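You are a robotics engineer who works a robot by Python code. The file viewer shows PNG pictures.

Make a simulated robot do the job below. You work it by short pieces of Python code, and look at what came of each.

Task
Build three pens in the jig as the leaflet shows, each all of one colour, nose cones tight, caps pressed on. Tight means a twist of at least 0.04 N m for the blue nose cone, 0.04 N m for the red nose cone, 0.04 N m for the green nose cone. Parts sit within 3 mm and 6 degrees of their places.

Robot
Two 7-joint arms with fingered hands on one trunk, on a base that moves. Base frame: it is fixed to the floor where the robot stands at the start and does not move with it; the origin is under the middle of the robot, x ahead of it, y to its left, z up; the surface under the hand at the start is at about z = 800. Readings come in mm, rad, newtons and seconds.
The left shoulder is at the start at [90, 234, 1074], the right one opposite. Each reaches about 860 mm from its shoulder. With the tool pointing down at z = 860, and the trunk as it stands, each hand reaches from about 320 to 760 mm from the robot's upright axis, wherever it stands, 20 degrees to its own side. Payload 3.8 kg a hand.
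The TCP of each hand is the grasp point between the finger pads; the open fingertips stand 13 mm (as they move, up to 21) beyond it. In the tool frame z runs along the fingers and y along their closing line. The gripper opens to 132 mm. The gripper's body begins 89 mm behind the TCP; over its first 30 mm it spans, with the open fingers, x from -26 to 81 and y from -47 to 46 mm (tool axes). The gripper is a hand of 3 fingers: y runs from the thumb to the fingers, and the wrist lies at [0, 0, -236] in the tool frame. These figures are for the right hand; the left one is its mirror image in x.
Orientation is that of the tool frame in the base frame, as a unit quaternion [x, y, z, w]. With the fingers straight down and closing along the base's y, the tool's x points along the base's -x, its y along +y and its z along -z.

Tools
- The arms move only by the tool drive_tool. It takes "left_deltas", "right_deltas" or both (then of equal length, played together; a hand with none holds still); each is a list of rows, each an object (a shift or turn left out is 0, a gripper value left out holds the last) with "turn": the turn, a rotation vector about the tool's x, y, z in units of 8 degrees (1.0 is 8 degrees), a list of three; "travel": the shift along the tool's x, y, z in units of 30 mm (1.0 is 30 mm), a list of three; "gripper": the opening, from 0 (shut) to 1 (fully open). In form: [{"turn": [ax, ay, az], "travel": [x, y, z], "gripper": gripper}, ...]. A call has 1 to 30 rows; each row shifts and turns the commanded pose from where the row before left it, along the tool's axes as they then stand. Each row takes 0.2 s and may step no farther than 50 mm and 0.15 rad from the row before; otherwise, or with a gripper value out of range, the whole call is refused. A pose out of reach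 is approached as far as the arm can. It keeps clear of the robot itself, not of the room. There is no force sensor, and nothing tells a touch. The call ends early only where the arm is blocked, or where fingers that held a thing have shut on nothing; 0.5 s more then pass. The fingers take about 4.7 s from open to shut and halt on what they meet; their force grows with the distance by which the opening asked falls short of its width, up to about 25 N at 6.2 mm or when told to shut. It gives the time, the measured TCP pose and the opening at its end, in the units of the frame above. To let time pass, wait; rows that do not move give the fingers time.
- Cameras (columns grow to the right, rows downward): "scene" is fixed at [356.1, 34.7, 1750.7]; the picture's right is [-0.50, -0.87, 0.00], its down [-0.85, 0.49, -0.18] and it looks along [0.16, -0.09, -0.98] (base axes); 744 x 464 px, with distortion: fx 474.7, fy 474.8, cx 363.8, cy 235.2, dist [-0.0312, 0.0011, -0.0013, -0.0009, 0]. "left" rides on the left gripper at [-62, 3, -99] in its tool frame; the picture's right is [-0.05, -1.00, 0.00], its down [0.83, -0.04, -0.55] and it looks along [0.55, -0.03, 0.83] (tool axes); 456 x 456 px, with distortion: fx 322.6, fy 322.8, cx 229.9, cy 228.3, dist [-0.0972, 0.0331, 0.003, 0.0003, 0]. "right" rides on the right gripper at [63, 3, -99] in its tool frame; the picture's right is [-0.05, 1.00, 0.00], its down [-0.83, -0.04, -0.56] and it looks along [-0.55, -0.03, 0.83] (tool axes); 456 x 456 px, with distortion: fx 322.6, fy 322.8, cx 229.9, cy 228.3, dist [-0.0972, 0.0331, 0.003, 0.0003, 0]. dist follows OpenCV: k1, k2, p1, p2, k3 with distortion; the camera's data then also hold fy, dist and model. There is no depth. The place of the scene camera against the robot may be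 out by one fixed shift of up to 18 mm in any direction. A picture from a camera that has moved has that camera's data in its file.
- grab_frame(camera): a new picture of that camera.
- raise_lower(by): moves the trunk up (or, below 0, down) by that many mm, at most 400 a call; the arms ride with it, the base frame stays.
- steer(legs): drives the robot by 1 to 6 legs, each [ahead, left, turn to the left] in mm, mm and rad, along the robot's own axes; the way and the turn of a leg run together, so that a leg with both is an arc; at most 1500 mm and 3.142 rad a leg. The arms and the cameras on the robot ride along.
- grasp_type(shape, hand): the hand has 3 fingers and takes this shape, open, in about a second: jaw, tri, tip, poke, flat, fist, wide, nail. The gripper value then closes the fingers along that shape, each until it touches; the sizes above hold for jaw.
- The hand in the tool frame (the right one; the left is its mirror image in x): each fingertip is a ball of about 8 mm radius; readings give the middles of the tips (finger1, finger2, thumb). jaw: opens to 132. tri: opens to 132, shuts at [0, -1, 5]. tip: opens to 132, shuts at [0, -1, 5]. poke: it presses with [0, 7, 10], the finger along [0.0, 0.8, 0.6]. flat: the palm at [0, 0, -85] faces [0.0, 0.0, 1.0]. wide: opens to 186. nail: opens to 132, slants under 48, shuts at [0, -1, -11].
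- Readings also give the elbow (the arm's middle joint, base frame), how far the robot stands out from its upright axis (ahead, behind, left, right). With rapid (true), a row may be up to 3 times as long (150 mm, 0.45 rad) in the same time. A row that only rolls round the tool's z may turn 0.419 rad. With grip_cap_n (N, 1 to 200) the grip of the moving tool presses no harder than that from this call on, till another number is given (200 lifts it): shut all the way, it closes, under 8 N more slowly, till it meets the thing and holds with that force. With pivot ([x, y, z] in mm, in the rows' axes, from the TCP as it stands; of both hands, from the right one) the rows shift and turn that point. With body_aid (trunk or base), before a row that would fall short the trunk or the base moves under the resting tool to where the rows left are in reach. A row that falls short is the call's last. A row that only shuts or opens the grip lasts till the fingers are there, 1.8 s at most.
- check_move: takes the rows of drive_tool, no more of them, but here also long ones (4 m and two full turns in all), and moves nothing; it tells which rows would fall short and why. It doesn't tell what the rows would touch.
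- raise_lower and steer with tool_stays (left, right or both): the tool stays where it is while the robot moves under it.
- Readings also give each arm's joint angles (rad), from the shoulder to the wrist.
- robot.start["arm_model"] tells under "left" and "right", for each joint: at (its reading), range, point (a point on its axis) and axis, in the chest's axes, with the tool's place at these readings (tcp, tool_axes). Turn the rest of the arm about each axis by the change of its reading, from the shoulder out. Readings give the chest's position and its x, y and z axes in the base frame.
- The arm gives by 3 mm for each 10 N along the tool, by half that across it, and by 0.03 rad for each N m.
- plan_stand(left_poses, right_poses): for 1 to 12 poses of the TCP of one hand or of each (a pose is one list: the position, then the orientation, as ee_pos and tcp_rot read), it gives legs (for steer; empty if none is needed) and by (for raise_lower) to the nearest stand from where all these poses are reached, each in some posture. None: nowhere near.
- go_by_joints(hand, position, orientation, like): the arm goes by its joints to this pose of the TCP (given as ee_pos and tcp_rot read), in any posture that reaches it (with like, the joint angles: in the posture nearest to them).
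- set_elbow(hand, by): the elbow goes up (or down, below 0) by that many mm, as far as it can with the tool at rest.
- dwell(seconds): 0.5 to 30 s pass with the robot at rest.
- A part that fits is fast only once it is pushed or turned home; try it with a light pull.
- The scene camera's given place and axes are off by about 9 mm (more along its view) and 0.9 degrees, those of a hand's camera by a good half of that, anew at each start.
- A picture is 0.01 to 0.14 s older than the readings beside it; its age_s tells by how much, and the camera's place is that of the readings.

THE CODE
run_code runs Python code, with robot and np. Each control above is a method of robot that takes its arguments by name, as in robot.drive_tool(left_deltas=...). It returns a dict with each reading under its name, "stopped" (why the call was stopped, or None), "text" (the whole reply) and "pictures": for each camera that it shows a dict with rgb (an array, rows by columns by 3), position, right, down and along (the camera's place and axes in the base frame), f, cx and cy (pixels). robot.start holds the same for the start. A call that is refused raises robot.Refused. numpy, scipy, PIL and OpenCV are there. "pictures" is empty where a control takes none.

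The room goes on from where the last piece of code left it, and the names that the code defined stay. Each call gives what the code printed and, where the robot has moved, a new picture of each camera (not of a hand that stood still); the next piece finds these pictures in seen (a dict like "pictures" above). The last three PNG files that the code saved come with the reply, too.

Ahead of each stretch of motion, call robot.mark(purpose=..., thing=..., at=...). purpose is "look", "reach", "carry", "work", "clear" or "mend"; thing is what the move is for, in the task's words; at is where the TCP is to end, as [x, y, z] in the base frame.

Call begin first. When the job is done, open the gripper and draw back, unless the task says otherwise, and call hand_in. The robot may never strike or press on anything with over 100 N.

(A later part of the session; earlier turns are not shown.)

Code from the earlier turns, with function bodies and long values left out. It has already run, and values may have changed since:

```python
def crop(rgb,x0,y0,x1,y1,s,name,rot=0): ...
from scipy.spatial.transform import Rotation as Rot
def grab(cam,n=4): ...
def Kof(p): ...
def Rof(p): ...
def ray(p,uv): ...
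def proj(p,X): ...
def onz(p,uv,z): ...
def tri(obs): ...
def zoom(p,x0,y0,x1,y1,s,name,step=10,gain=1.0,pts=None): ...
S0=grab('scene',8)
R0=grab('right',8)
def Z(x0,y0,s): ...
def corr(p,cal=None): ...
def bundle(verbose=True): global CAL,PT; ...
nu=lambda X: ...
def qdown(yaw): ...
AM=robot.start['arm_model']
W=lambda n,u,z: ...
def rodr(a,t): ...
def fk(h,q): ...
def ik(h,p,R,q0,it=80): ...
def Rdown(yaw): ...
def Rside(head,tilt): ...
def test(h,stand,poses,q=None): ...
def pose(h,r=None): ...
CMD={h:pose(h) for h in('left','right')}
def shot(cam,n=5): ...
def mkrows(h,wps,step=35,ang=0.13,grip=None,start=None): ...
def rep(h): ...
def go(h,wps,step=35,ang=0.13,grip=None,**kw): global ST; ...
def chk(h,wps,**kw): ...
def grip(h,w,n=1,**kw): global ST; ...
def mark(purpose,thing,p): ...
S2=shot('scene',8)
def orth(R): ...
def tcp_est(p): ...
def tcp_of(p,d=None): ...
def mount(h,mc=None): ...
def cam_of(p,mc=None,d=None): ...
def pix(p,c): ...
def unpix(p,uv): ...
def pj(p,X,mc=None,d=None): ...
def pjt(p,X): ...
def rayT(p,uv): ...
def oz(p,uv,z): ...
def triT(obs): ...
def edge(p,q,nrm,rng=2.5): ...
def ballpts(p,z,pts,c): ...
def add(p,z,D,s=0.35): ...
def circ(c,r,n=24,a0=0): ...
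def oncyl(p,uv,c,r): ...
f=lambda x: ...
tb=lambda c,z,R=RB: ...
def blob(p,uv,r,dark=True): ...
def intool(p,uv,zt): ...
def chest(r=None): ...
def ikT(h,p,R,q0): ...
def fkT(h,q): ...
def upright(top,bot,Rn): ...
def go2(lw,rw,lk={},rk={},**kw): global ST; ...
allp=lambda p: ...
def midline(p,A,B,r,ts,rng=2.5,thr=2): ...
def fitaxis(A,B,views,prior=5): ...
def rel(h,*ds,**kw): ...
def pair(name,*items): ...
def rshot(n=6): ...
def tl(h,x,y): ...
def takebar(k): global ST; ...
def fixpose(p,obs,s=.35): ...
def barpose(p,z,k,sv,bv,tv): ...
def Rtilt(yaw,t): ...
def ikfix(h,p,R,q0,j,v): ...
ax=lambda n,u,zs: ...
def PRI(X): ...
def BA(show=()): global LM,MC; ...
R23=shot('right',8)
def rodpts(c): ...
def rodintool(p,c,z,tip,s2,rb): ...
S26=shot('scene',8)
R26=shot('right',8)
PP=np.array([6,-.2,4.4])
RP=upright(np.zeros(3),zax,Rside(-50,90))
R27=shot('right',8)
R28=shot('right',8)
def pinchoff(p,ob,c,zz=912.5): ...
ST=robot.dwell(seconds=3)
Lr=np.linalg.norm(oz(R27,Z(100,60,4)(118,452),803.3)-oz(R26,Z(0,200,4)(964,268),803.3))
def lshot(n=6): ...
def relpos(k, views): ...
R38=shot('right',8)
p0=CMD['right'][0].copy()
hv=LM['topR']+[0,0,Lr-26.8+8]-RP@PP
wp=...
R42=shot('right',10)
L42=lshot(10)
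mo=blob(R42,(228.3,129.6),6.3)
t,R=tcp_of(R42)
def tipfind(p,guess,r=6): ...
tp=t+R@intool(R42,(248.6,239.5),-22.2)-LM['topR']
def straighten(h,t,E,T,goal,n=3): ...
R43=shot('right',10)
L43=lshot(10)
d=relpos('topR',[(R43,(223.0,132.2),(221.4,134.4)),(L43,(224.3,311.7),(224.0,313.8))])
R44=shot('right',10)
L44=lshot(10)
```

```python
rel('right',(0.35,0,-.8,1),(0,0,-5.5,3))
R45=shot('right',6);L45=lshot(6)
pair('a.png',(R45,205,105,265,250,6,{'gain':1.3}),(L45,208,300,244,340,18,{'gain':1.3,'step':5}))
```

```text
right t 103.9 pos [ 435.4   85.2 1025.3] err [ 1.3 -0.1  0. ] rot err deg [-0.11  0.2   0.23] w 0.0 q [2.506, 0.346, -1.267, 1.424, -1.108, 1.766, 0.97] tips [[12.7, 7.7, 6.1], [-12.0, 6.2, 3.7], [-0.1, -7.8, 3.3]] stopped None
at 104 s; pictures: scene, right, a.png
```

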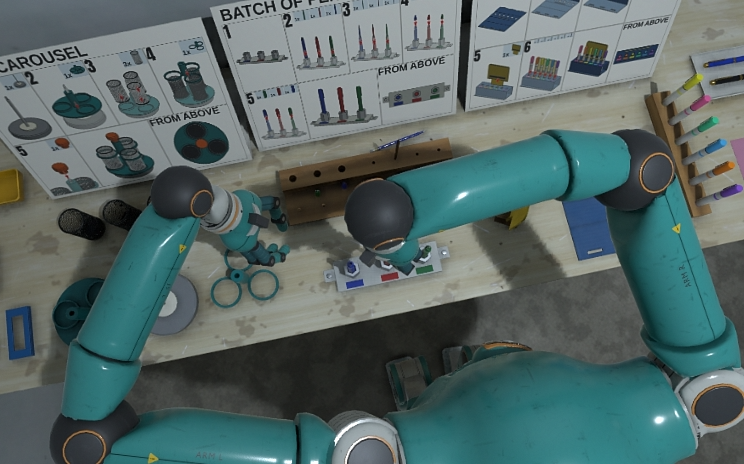

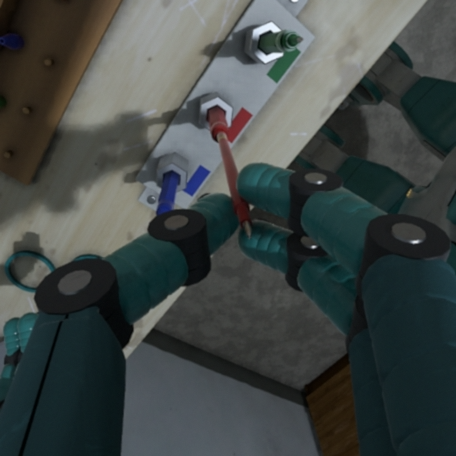

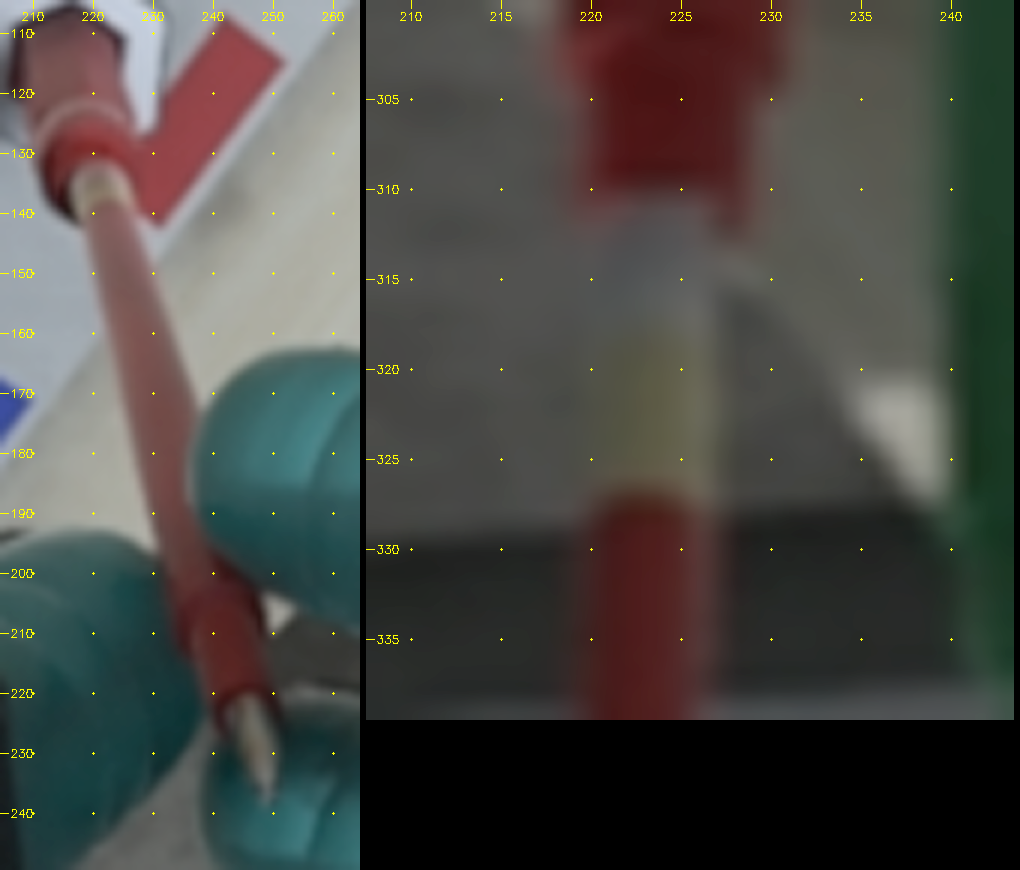

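```python
rel('right',(0.4,0,-10,2),(0.2,.2,-69,8),(0,0,-9,2))
R46=shot('right',3)
mark('clear','red refill',CMD['right'][0]+[0,0,35])
rel('right',(0,0,0,4),(0,0,37,3),grip=12)
R47=shot('right',8);L47=lshot(6)
pair('a.png',(R46,190,120,290,260,4,{'gain':1.5}),(R47,190,90,290,230,4,{'gain':1.5}),(L47,180,260,270,385,5,{'gain':1.5}))
zoom(R47,0,150,456,456,3,'b.png',step=20,gain=1.8)
```

```text
right t 106.7 pos [438.3  87.2 937.2] err [ 3.5  1.7 -0.1] rot err deg [0.   0.17 0.23] w 0.0 q [2.377, 0.323, -1.358, 1.541, -1.223, 1.627, 1.026] tips [[12.7, 7.7, 6.1], [-12.0, 6.2, 3.7], [-0.1, -7.8, 3.3]] stopped None
right t 109.4 pos [436.3  86.1 974.5] err [1.6 0.6 0.2] rot err deg [0.   0.17 0.23] w 11.0 q [2.429, 0.335, -1.312, 1.499, -1.175, 1.686, 1.007] tips [[11.1, 14.7, 4.6], [-12.7, 14.1, 5.1], [-0.5, -14.3, 3.6]] stopped None
at 109 s; pictures: scene, right, a.png, b.png
```

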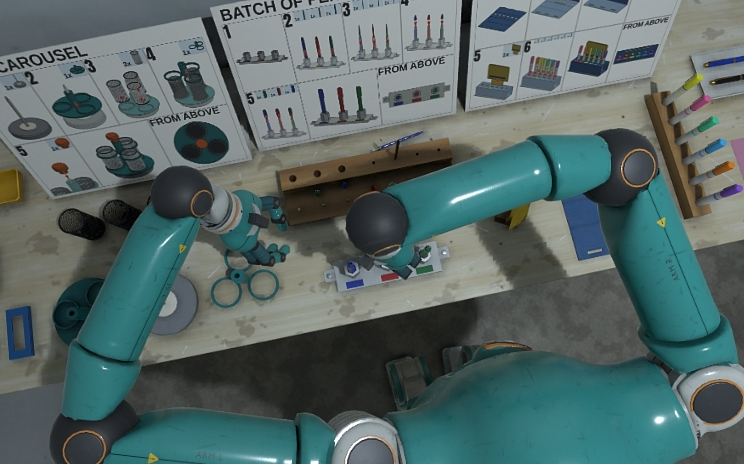

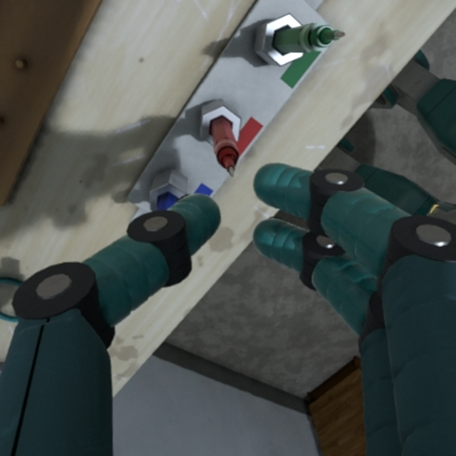

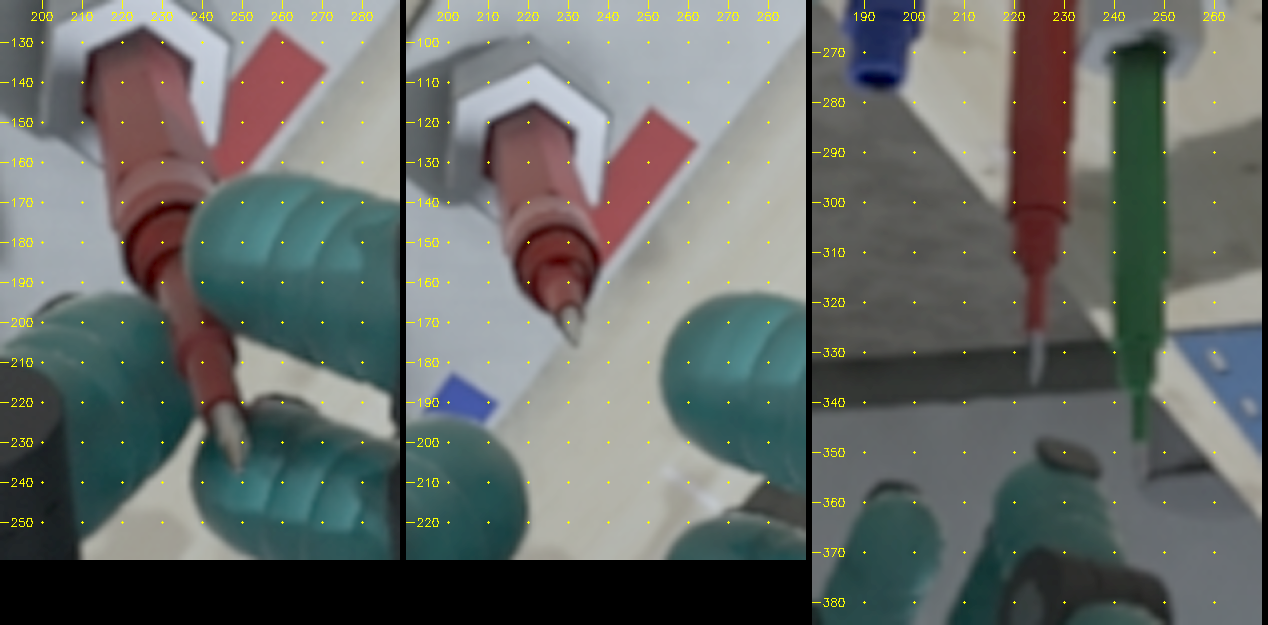

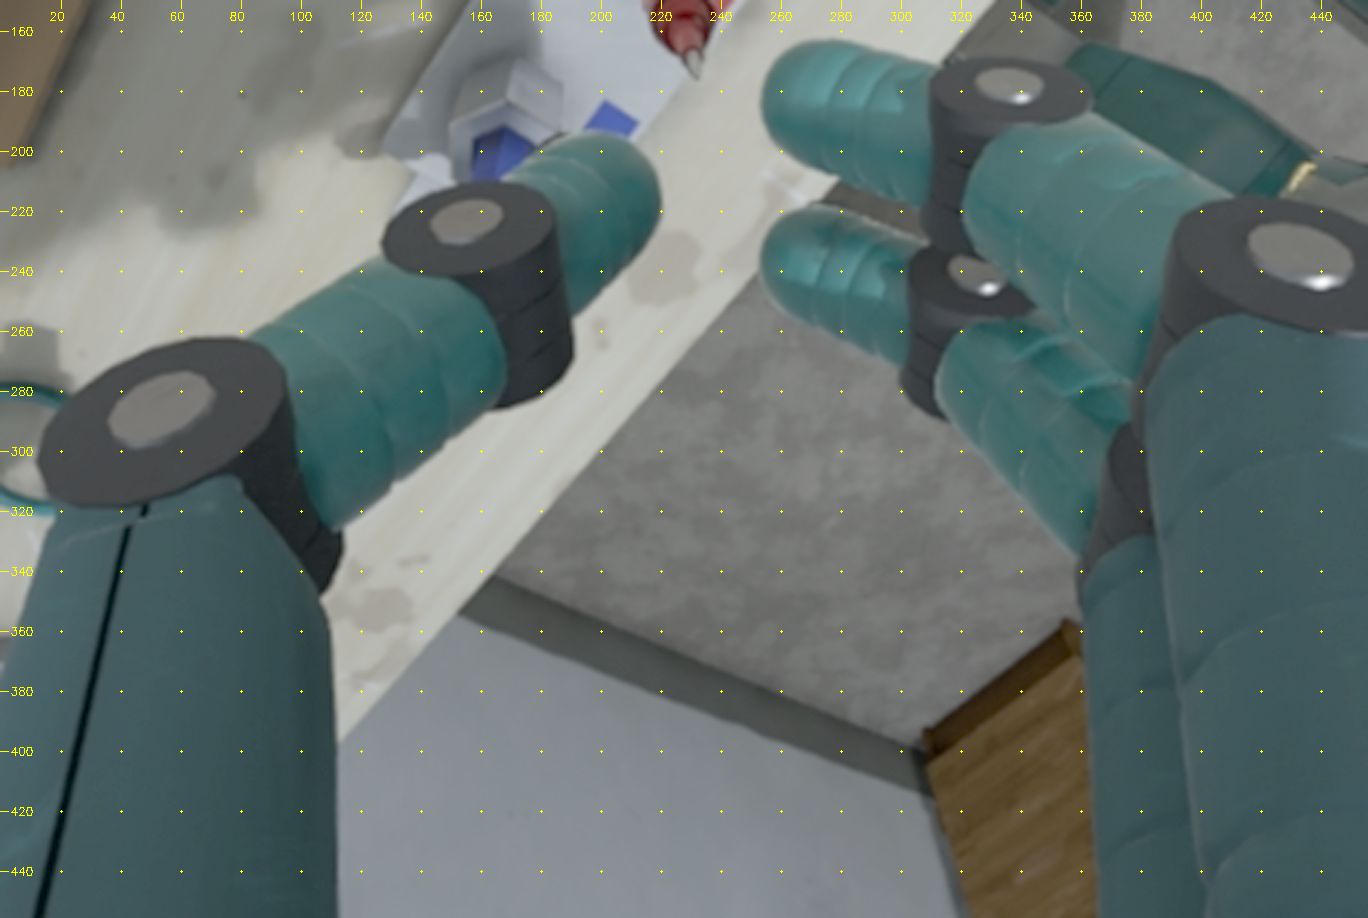

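```python
def onx(p,uv,x):
    o,R=mount(p['cam']);d=R@unpix(p,uv)[0];return (o+d*(x-o[0])/d[0]).round(1)
z=Z(0,150,3)
for hw in(8.5,9.5,10.5):
    print(hw,'th d',onx(R47,z(467,221),hw),'r',np.linalg.norm(onx(R47,z(382,243),hw)-onx(R47,z(556,213),hw)).round(1)/2,'th m',onx(R47,z(161,409),hw),'r',np.linalg.norm(onx(R47,z(38,462),hw)-onx(R47,z(285,385),hw)).round(1)/2,'f d',onx(R47,z(1009,85),12+hw),onx(R47,z(977,274),-12+hw),'f m',onx(R47,z(1301,256),12+hw))
z=Z(0,200,4)
print('shut th d',onx(R26,z(738,96),8.5),'th m',onx(R26,z(320,326),9.5),'f2 d',onx(R26,z(1219,170),-3.5),'f m',onx(R26,(407,233),21.5))
zoom(R26,140,140,320,200,7,'a.png')
zoom(R23,120,85,330,150,6,'b.png')
zoom(S2,375,75,455,115,14,'c.png')
print('leaflet foot',[oz(R28,Z(100,10,6)(*q),801).round(1) for q in[(255,0),(0,440)]],[oz(R38,q,801).round(1) for q in[(143,0),(0,262)]])
```

```text
8.5 th d [  8.5 -26.3 -12.6] r 9.1 th m [  8.5 -47.5 -40.1] r 10.0 f d [ 20.5  29.8 -10.9] [-3.5 29.3 -9.7] f m [ 20.5  43.2 -41.7]
9.5 th d [  9.5 -25.8 -14.2] r 9.0 th m [  9.5 -46.6 -41.2] r 9.8 f d [ 21.5  29.1 -13. ] [ -2.5  28.9 -11. ] f m [ 21.5  42.2 -43. ]
10.5 th d [ 10.5 -25.3 -15.8] r 8.8 th m [ 10.5 -45.7 -42.3] r 9.65 f d [ 22.5  28.4 -15.1] [ -1.5  28.5 -12.4] f m [ 22.5  41.2 -44.4]
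shut th d [  8.5 -16.9 -13.6] th m [  9.5 -40.2 -39.7] f2 d [-3.5 22.1 -9.8] f m [ 21.5  36.9 -41.9]
leaflet foot [array([722.2, -49.9, 801. ]), array([723.6,   0.1, 801. ])] [array([724. ,  34.5, 801. ]), array([732.5, 263.9, 801. ])]
at 109 s; pictures: a.png, b.png, c.png
```

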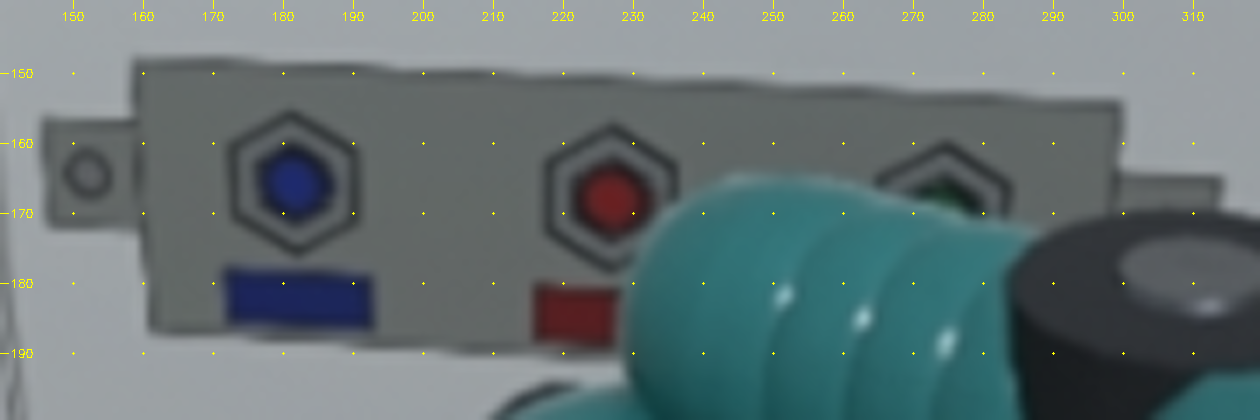

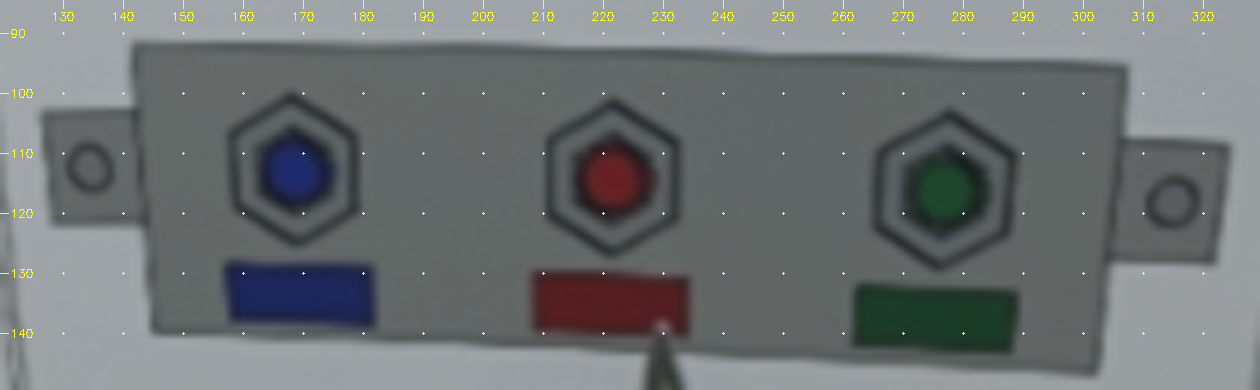

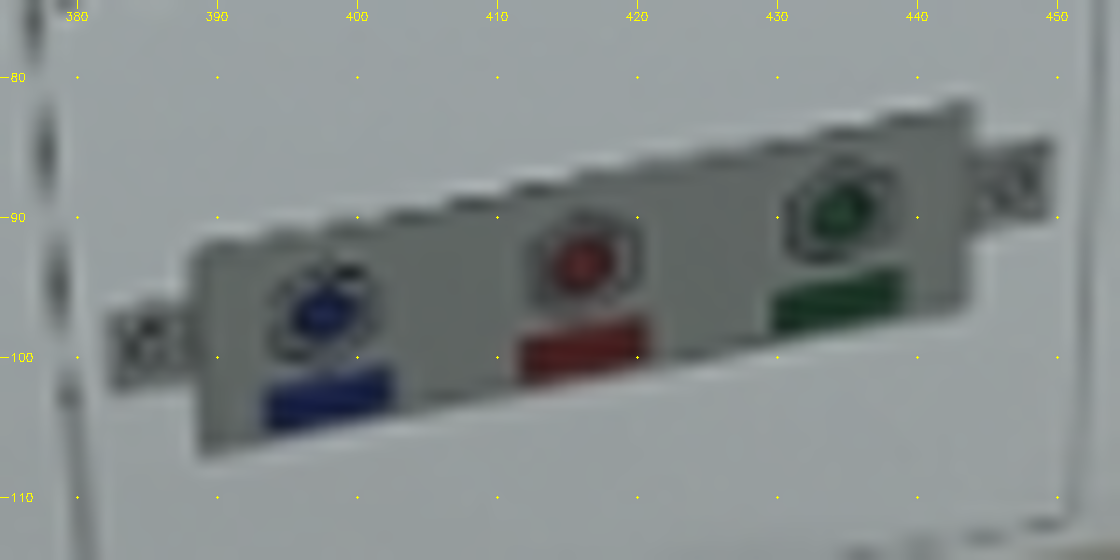

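```python
for nm,a,b,c in[('red',(612,201),(613,180),(581,265)),('blue',(294,184),(294,172),(322,314))]:
    print(nm,triT([(R26,Z(140,140,7)(*a)),(R23,Z(120,85,6)(*b)),(S2,Z(375,75,14)(*c))]))
print('shoulder',fkT('right',ST['right_joint angles'])[2][:3].round())
lo,hi=np.array(AM['right']['range']).T
def wrap(q): q=q.copy();q[[2,4,6]]=(q[[2,4,6]]+np.pi)%(2*np.pi)-np.pi;return q
for hd in(45,62,120,135):
  for zz in(1025,948):
    print('heading',hd,zz)
    q,e,m,el=ikT('right',(440,151,zz),Rside(hd,0),[2,.7,-1.5,2,-2.6,1.2,0])
    for v in(1.5,1.8,2.1,2.4):
        qq,e=ikfix('right',(440,151,zz),Rside(hd,0),q,0,v);qq=wrap(qq);q2=qq.copy();q2[4]+=np.pi;q2[5]*=-1;q2[6]+=np.pi;q2=wrap(q2)
        print('   ',qq.round(2),round(e,3),'m %.2f'%np.minimum(qq-lo,hi-qq).min(),'| flip',q2[4:].round(2),'m %.2f'%np.minimum(q2-lo,hi-q2).min(),fkT('right',qq)[2][3].round())
```

```text
red (array([755.07413266, -45.55639693, 863.51458121]), [array([ 0.3, -0.2]), array([ 0.2, -0.2]), array([-0.2,  0.2])])
blue (array([755.09874222,  -7.62418636, 863.59950596]), [array([ 0.2, -0.1]), array([ 0.3, -0.4]), array([-0.1,  0.2])])
shoulder [[ 137. -219. 1058.]
 [ 165. -277. 1082.]
 [ 254. -259. 1116.]]
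heading 45 1025
    [ 1.5   0.21 -1.17  2.36  2.82  1.54 -0.49] 0.0 m 0.04 | flip [-0.32 -1.54  2.65] m 0.15 [ 434. -231.  893.]
    [ 1.8   0.31 -1.34  2.37  2.92  1.63 -0.15] 0.0 m -0.06 | flip [-0.22 -1.63  2.99] m 0.01 [ 475. -233.  987.]
    [ 2.1   0.36 -1.53  2.37  3.04  1.69  0.19] 0.0 m -0.17 | flip [-0.11 -1.69 -2.95] m 0.05 [ 484. -219. 1084.]
    [ 2.4   0.34 -1.72  2.37 -3.12  1.7   0.53] 0.0 m -0.26 | flip [ 0.02 -1.7  -2.62] m 0.14 [ 463. -192. 1174.]
heading 45 948
    [ 1.5   0.3  -1.43  2.29  2.64  1.47 -0.24] 0.0 m 0.22 | flip [-0.5  -1.47  2.9 ] m 0.10 [ 437. -260.  892.]
    [ 1.8   0.32 -1.62  2.29  2.74  1.62  0.07] 0.0 m 0.12 | flip [-0.4  -1.62 -3.08] m -0.07 [ 473. -236.  979.]
    [ 2.1   0.27 -1.8   2.29  2.88  1.73  0.39] 0.0 m -0.02 | flip [-0.26 -1.73 -2.75] m 0.22 [ 479. -196. 1069.]
    [ 2.4   0.16 -1.98  2.28  3.06  1.79  0.75] 0.0 m -0.20 | flip [-0.08 -1.79 -2.4 ] m 0.22 [ 451. -144. 1151.]
heading 62 1025
    [ 1.5   0.46 -1.09  2.4   3.08  1.09 -0.47] 0.0 m -0.22 | flip [-0.06 -1.09  2.67] m 0.12 [ 449. -308.  914.]
    [ 1.8   0.57 -1.33  2.4   2.99  1.13 -0.07] 0.0 m -0.12 | flip [-0.16 -1.13  3.07] m -0.06 [ 482. -314. 1010.]
    [ 2.1   0.61 -1.58  2.41  2.92  1.19  0.27] 0.0 m -0.06 | flip [-0.22 -1.19 -2.87] m 0.11 [ 488. -298. 1103.]
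    [ 2.4   0.57 -1.84  2.4   2.88  1.27  0.61] 0.0 m -0.02 | flip [-0.26 -1.27 -2.53] m 0.11 [ 470. -264. 1189.]
heading 62 948
    [ 1.5   0.53 -1.36  2.32  2.76  0.99 -0.19] 0.0 m 0.10 | flip [-0.38 -0.99  2.95] m 0.05 [ 447. -331.  915.]
    [ 1.8   0.56 -1.62  2.32  2.68  1.13  0.15] 0.0 m 0.18 | flip [-0.46 -1.13 -2.99] m 0.01 [ 481. -310. 1000.]
    [ 2.1   0.5  -1.87  2.32  2.66  1.28  0.47] 0.0 m 0.19 | flip [-0.48 -1.28 -2.67] m 0.19 [ 490. -268. 1087.]
    [ 2.4   0.36 -2.1   2.31  2.7   1.44  0.81] 0.0 m 0.16 | flip [-0.44 -1.44 -2.33] m 0.20 [ 468. -205. 1168.]
heading 120 1025
    [ 1.5   0.47 -0.78  1.68  2.31 -0.88  0.52] 0.0 m 0.55 | flip [-0.83  0.88 -2.62] m 0.38 [ 453. -314.  923.]
    [ 1.8   0.67 -1.22  1.69  2.97 -0.69  0.03] 0.0 m -0.11 | flip [-0.17  0.69 -3.11] m -0.11 [ 480. -342. 1023.]
    [ 2.1   0.71 -1.63  1.7  -2.69 -0.74 -0.46] 0.0 m 0.17 | flip [0.45 0.74 2.69] m 0.32 [ 484. -331. 1110.]
    [ 2.4   0.63 -2.04  1.69 -2.21 -0.95 -0.8 ] 0.0 m 0.53 | flip [0.93 0.95 2.34] m 0.53 [ 470. -288. 1189.]
heading 120 948
    [ 1.5   0.53 -1.02  1.62  2.56 -0.81  0.17] 0.0 m 0.30 | flip [-0.58  0.81 -2.97] m 0.03 [ 451. -332.  924.]
    [ 1.8   0.64 -1.45  1.63 -3.07 -0.72 -0.32] 0.0 m -0.21 | flip [0.07 0.72 2.83] m 0.18 [ 480. -335. 1014.]
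    [ 2.1   0.62 -1.86  1.63 -2.49 -0.84 -0.75] 0.0 m 0.38 | flip [0.65 0.84 2.39] m 0.61 [ 488. -304. 1096.]
    [ 2.4   0.44 -2.3   1.62 -2.   -1.14 -1.03] 0.0 m 0.27 | flip [1.14 1.14 2.11] m 0.27 [ 473. -234. 1171.]
heading 135 1025
    [ 1.5   0.2  -0.54  1.36  2.21 -1.38  0.49] 0.0 m 0.60 | flip [-0.93  1.38 -2.65] m 0.35 [ 442. -236.  906.]
    [ 1.8   0.49 -1.13  1.38  2.88 -1.12  0.09] 0.0 m -0.02 | flip [-0.26  1.12 -3.05] m -0.05 [ 484. -288. 1008.]
    [ 2.1   0.55 -1.61  1.38 -2.86 -1.12 -0.29] 0.0 m 0.00 | flip [0.28 1.12 2.85] m 0.15 [ 489. -281. 1098.]
    [ 2.4   0.46 -2.09  1.38 -2.36 -1.3  -0.61] 0.0 m 0.47 | flip [0.78 1.3  2.53] m 0.47 [ 472. -236. 1176.]
heading 135 948
    [ 1.5   0.31 -0.84  1.3   2.44 -1.28  0.2 ] 0.0 m 0.43 | flip [-0.71  1.28 -2.94] m 0.06 [ 446. -265.  908.]
    [ 1.8   0.47 -1.37  1.31  3.04 -1.13 -0.17] 0.0 m -0.18 | flip [-0.1   1.13  2.97] m 0.03 [ 482. -283. 1000.]
    [ 2.1   0.46 -1.85  1.3  -2.69 -1.19 -0.54] 0.0 m 0.17 | flip [0.45 1.19 2.6 ] m 0.40 [ 489. -255. 1083.]
    [ 2.4   0.26 -2.4   1.29 -2.12 -1.47 -0.84] 0.0 m 0.16 | flip [1.03 1.47 2.3 ] m 0.16 [ 465. -180. 1154.]
at 109 s; pictures: none, as the robot has not moved
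```

```python
print('card',[oz(S26,q,801).round() for q in[(549,154),(645,137),(578,260)]],'leaflet2',[oz(S26,q,801).round() for q in[(466,110),(652,76)]],'sign',triT([(S0,np.array([543.,147.])),(R0,np.array([81.,277.]))])[0])
RD=Rside(-184,90)
tipB=np.array([698.5,-60.9,803.3]);dirB=np.array([675.3,65.4,803.3])-tipB;dirB/=np.linalg.norm(dirB)
GR=np.array([-4.9,0.0,10.8])
pp=tipB+dirB*29;g=pp-RD@GR;print(pp,g)
mark('mend','blue refill',g)
wp=[((560,-10,985),Rside(-125,90)),((g[0],g[1]-8,960),RD),((g[0]+2,g[1],865),RD,{'step':25})]
chk('right',wp+[(g,None,{'step':100}),((685,-195,814),None,{'step':200}),((652,-245,814),None,{'step':200})])
go('right',wp,grip=0,grip_cap_n=10)
R48=shot('right',8)
zoom(R48,0,0,456,330,3,'a.png',step=20,gain=1.6,pts=pj(R48,[tipB+dirB*s for s in(0,9.6,19.6,29,60,90,128.4)]+[LM['rbB'],LM['rbG'],LM['rbK'],LM['rk4']]))
```

```text
card [array([ 596., -303.,  801.]), array([ 591., -517.,  801.]), array([ 367., -299.,  801.])] leaflet2 [array([ 727., -156.,  801.]), array([ 723., -578.,  801.])] sign [ 567.87300998 -222.84350074  954.12459833]
[693.26066007 -32.37721407 803.3       ] [688.37259622 -32.03540735 814.1       ]
26 every row is in reach
right fingertips at the last pose, as now bent (base frame): [[537.0, -425.0, 810.0], [559.0, -434.0, 810.0], [537.0, -456.0, 811.0]]
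right t 114.5 pos [692.8 -29.3 865.9] err [2.4 2.7 0.9] rot err deg [-0.31 -0.27  0.28] w 0.4 q [2.239, 0.461, -1.677, 0.923, -1.204, 1.429, 2.527] tips [[11.5, 4.5, 4.7], [-12.0, 4.0, 5.7], [-0.2, -3.9, 4.4]] stopped None
at 115 s; pictures: scene, right, a.png
```

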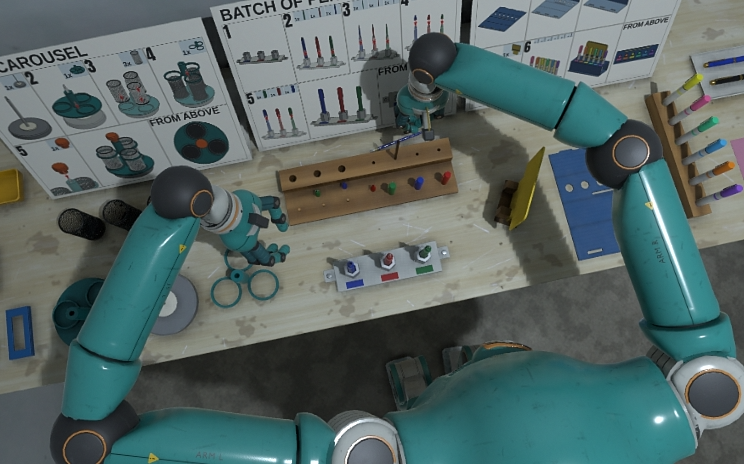

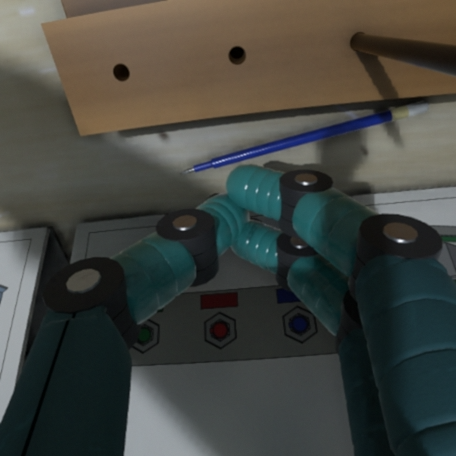

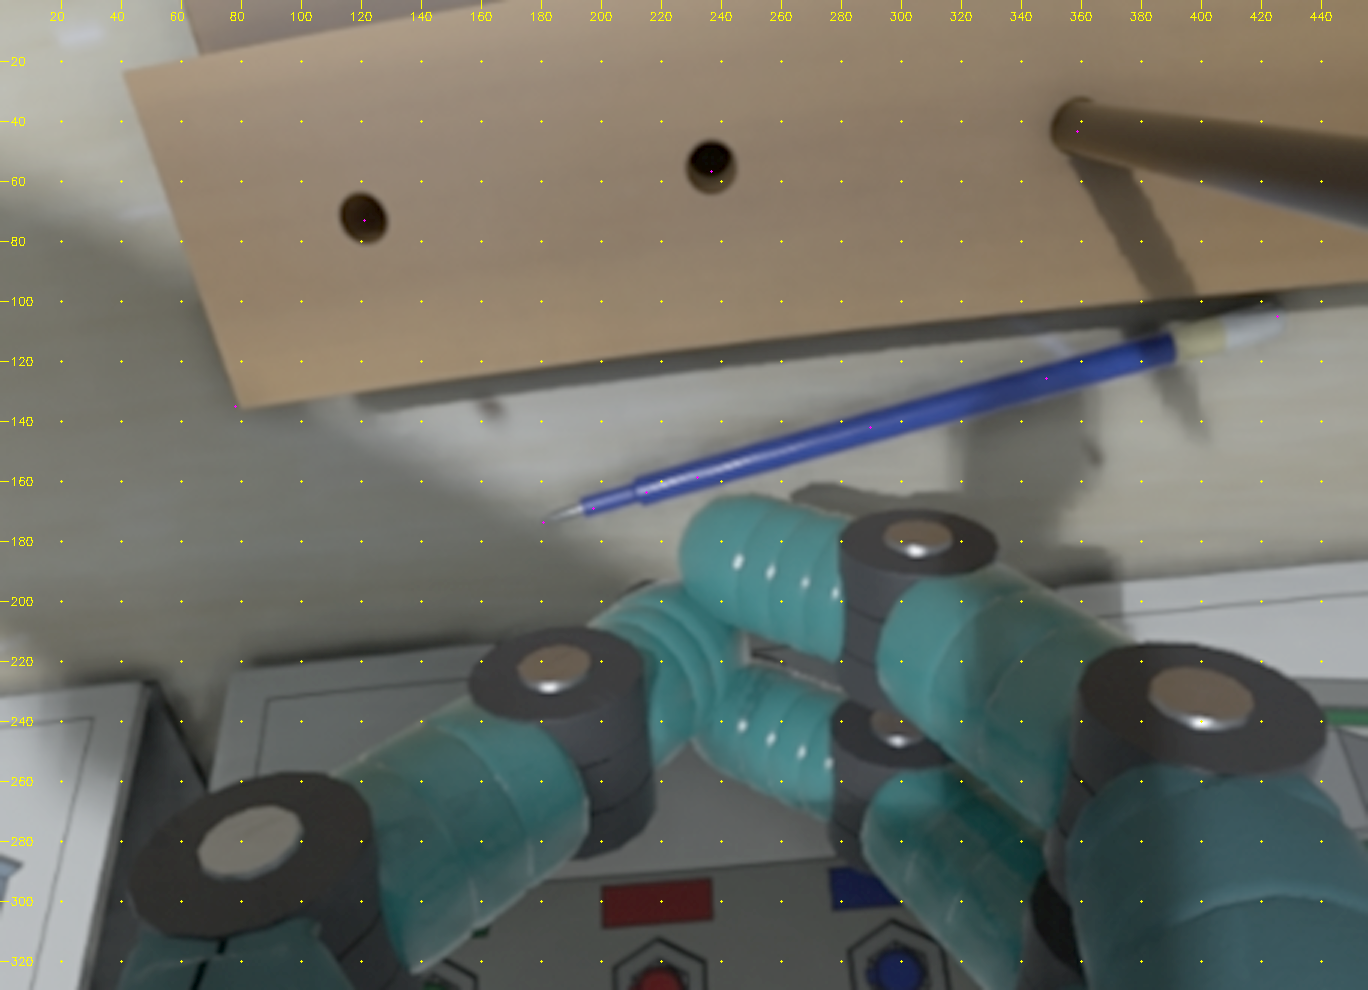

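```python
z=Z(0,0,3)
add(R48,z,{'rbB':(363,218),'rbG':(711,167),'rbK':(1076,124),'rk4':(241,409),'rk3':(124,72),'bS1':(583,507),'bS2':(638,492),'bC':(1175,347)},.45)
add(R28,Z(100,10,6),{'bS1':(496,141),'bS2':(452,243),'bC':(150,1033)},.5)
add(R26,Z(0,200,4),{'bS1':(925,271),'rk4':(1122,385)},.5)
add(R38,Z(170,50,5),{'bC':(129,101)},.5);add(R27,Z(100,60,4),{'bC':(141,381)},.5)
BA(('bS1','bS2','bC','rk4','rk3','rbB','rbG','con','top'))
t,R=tcp_of(R48);print(t,t-CMD['right'][0],np.degrees(Rot.from_matrix(R@RD.T).as_rotvec()))
print('rack back',[oz(R48,z(*q),831).round(1) for q in[(241,409),(700,351),(1360,283)]],'leaflet',[oz(R48,z(*q),802).round(1) for q in[(232,669),(1360,563),(140,683)]])
```

```text
rms 0.58 max 4.4 rad 8.11
scene [ 7.8902  2.2483 -7.8863  0.0019  0.0024  0.0083]
left [ 6.5597 -0.7108 10.1141 -0.0055 -0.005   0.0016]
right [-0.6015 -2.3191  0.9927  0.0023 -0.0075  0.0012]
pose d [[0.0, -0.0, -0.0], [-0.0, -0.6, 0.1], [-0.3, 0.4, 0.1], [-0.2, 0.4, -0.1], [-0.7, -0.5, -0.1], [0.1, 1.1, 0.2], [0.6, -0.1, -0.0], [-0.4, 0.0, 0.2], [-0.2, -0.1, 0.5], [-0.1, -0.3, 0.1], [1.0, 0.4, -1.2], [0.2, 0.4, -0.5], [-0.6, 0.9, 0.6], [1.5, -0.3, 1.0], [-0.1, 0.4, 0.1], [0.7, -0.2, -0.1], [0.3, -0.7, -0.2], [-0.5, 0.2, 0.2], [-0.1, 0.6, -0.6], [0.7, -1.2, -0.7], [0.0, -0.7, 0.8], [-1.5, 0.2, 0.3], [-1.3, -0.6, -0.6], [0.6, 0.1, 0.0]]
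bC [679.3  47.8 805.5]; bS1 [697.1 -52.9 803.6]; bS2 [695.7 -42.9 803. ]; conB [612.4 132.3 832.6]; conG [607.4 188.4 832.5]; conR [595.3  76.5 832.5]; rbB [642.5 -69.  830.1]; rbG [642.7 -24.1 830.3]; rk3 [621.7 -93.4 830.4]; rk4 [664.4 -93.9 830.3]; topB [439.7 151.7 922.9]; topG [439.   11.3 923.1]; topR [439.8  80.8 922.9]
[693.25784512 -29.49587063 865.43209445] [2.8852489  2.53953672 0.43209445] [-0.33111609 -0.34913661  0.10809546]
rack back [array([664.3, -93.6, 831. ]), array([665.2, -28.1, 831. ]), array([665.1,  60.4, 831. ])] leaflet [array([ 723. , -131.1,  802. ]), array([725.1,  91.4, 802. ]), array([ 723.9, -152.3,  802. ])]
at 115 s; pictures: none, as the robot has not moved
```

```python
CMD['right']=(t,orth(R+RD))
GR=np.array([-5.5,-.2,12.5]);pp=np.array([694.4,-35,803]);g=pp-RD@GR
go('right',[(g+[.7,0,32],RD,{'n':2}),(g+[0,0,7],RD,{'n':3})])
R49=shot('right',8)
fixpose(R49,[(k,blob(R49,pj(R49,LM[k])[0],15)) for k in('rbB','rbG')],.8);t,R=tcp_of(R49);print(t,t-CMD['right'][0])
zoom(R49,0,40,456,330,3,'a.png',step=20,gain=1.6,pts=pj(R49,[LM[k] for k in('rbB','rbG','rbK','rk4','bS1','bS2','bC')]))
```

```text
right t 118.8 pos [688.4 -35.6 821.8] err [-0.6 -1.2 -0.7] rot err deg [-0.26  0.2   0.04] w 0.4 q [2.175, 0.468, -1.698, 0.967, -1.234, 1.358, 2.546] tips [[11.5, 4.5, 4.7], [-12.0, 4.0, 5.7], [-0.2, -3.9, 4.4]] stopped None
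pose fix [0.48 0.89 0.04] res px 0.58
[689.57312226 -35.99042623 821.66711536] [ 0.64577324 -1.57359964 -0.83288464]
at 120 s; pictures: scene, right, a.png
```

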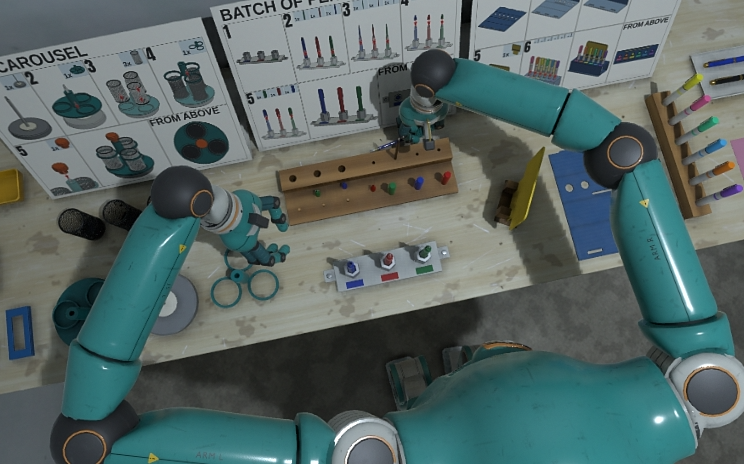

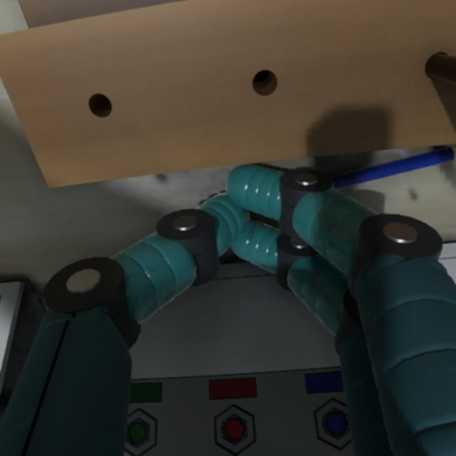

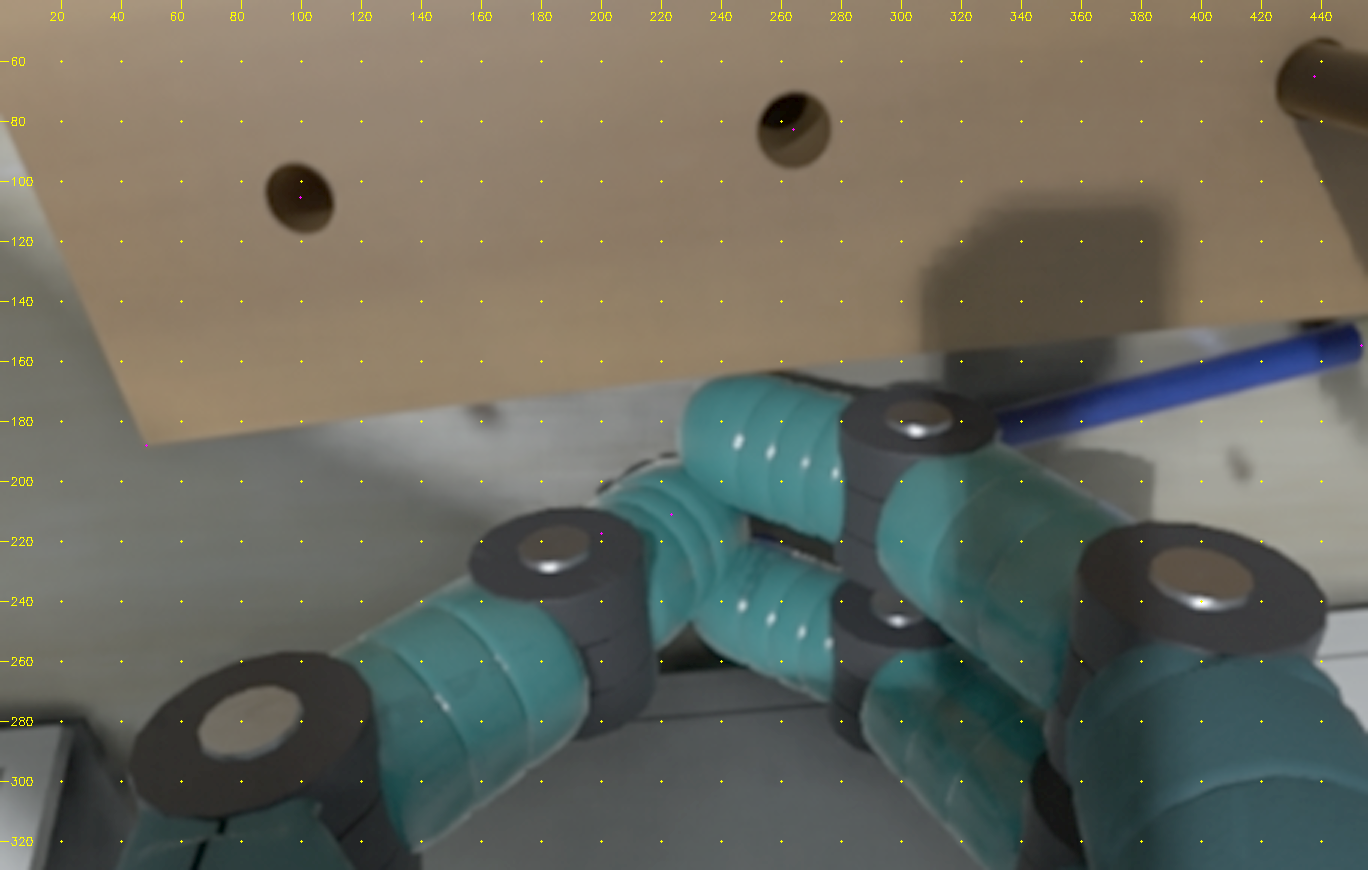

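```python
mark('mend','blue refill',(655,-245,814))
rel('right',(0,0,-8.2,3),(0,0,0,1))
R50=shot('right',3)
rel('right',(3,-25,0,4))
R51=shot('right',3);S51=shot('scene',4)
pair('a.png',(R50,130,100,456,300,4,{'step':20,'gain':1.6}));pair('b.png',(R51,130,100,456,300,4,{'step':20,'gain':1.6}))
```

```text
right t 121.1 pos [689.4 -35.7 819.2] err [ 0.5 -1.2  4.9] rot err deg [-0.11 -0.01  0.28] w 0.4 q [2.169, 0.463, -1.698, 0.96, -1.237, 1.353, 2.545] tips [[12.2, 3.9, 3.8], [-12.3, 2.3, 4.6], [0.9, -2.7, 3.1]] stopped None
right t 122.4 pos [692.1 -61.7 814. ] err [ 0.1 -2.3 -0.3] rot err deg [-0.11 -0.01  0.28] w 0.4 q [2.157, 0.536, -1.705, 1.031, -1.248, 1.333, 2.538] tips [[12.0, 5.6, 4.9], [-11.8, 1.9, 4.2], [-0.1, -1.6, 3.9]] stopped None
at 122 s; pictures: scene, right, a.png, b.png
```

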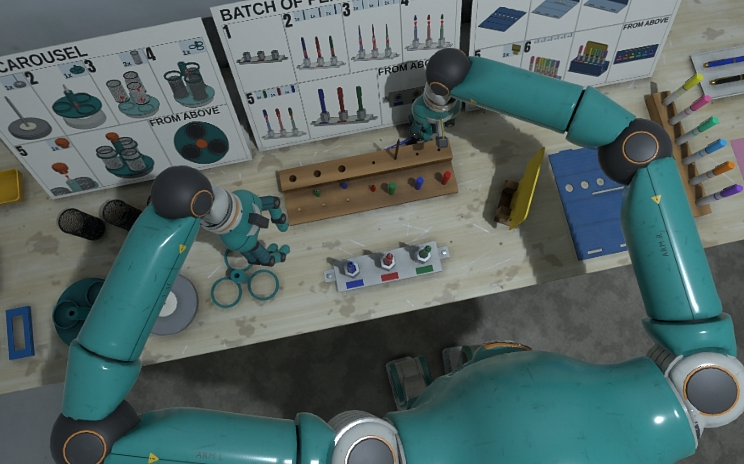

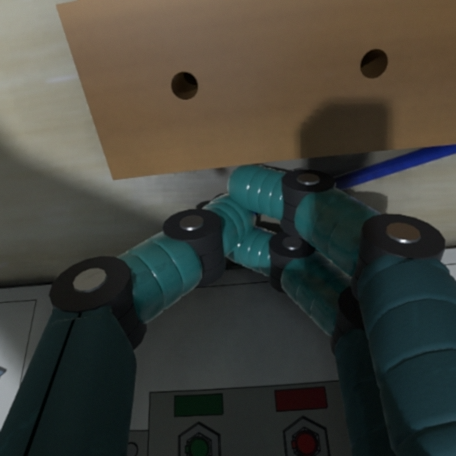

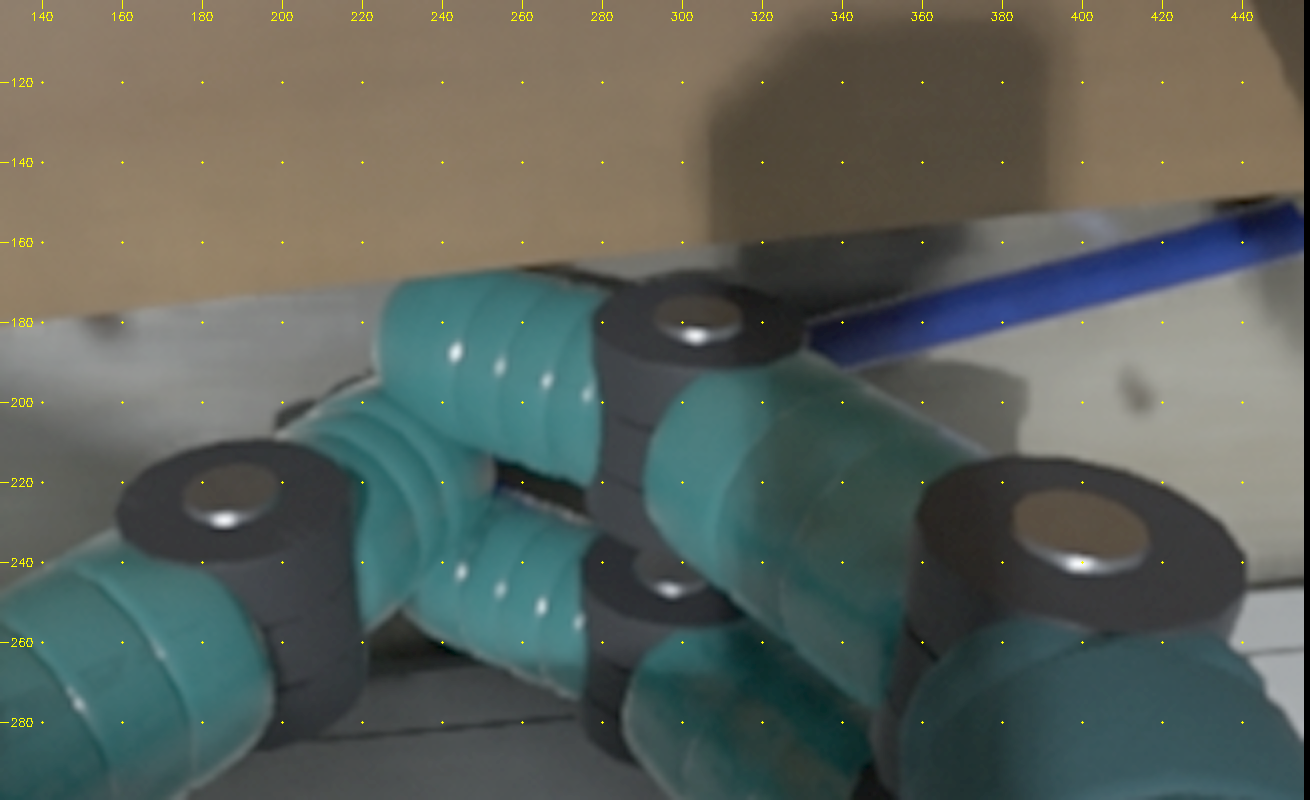

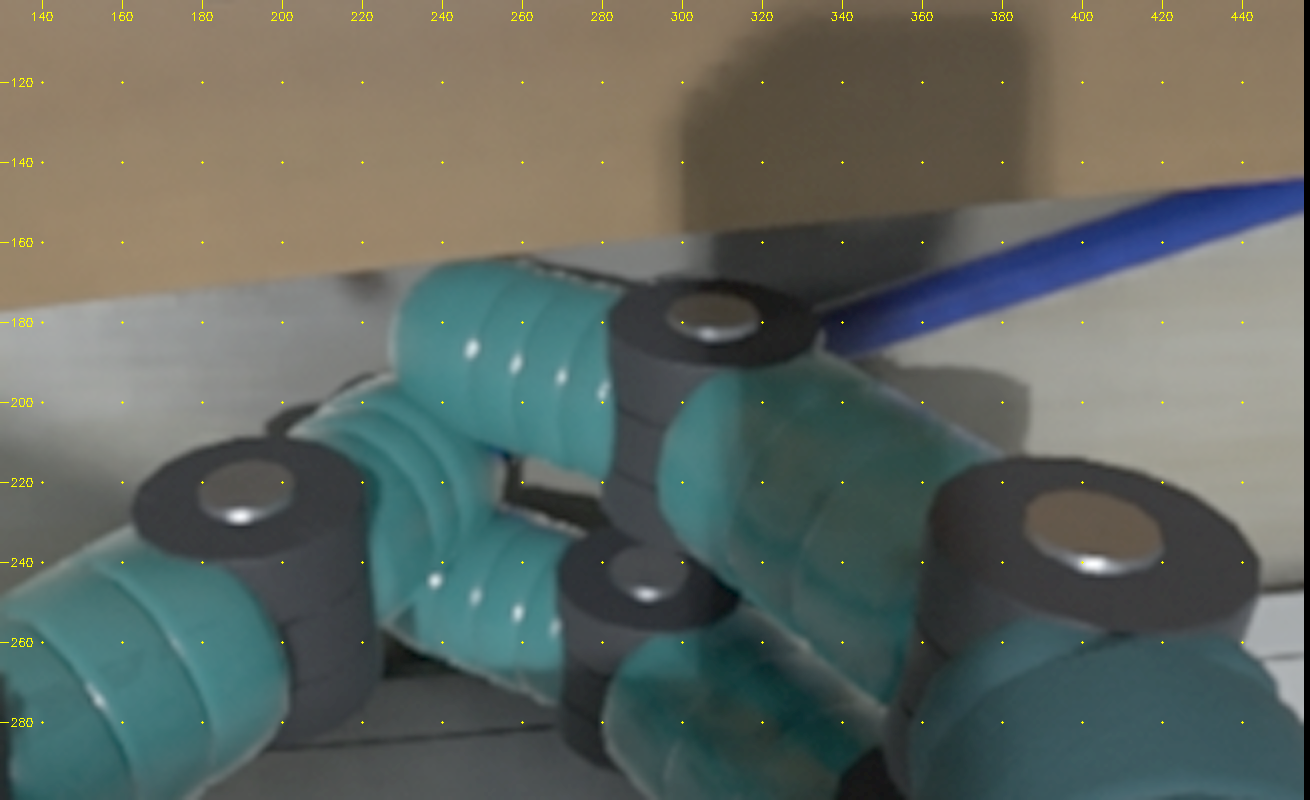

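```python
S51=shot('scene',10)
pair('a.png',(S26,365,115,435,165,9),(S51,365,115,435,165,9))
for p in(R50,R51):
    fixpose(p,[(k,blob(p,pj(p,LM[k])[0],16)) for k in('rbB','rbG')],.8);print(tcp_of(p)[0])
z=Z(130,100,4)
print([oz(R50,z(*q),803).round(1) for q in[(830,343),(1200,247)]],[oz(R51,z(*q),803).round(1) for q in[(850,333),(1150,233)]])
zoom(R51,150,160,290,260,9,'b.png',gain=2)
```

```text
pose fix [ 0.43  1.04 -0.33] res px 0.72
[689.94982219 -34.53380661 818.30842689]
pose fix [ 0.24  0.64 -0.49] res px 0.7
[692.59168033 -61.26444695 814.34881902]
[array([687.8,   4.8, 803. ]), array([681.3,  40.1, 803. ])] [array([687.5, -21.3, 803. ]), array([680.2,   5.9, 803. ])]
at 122 s; pictures: a.png, b.png
```

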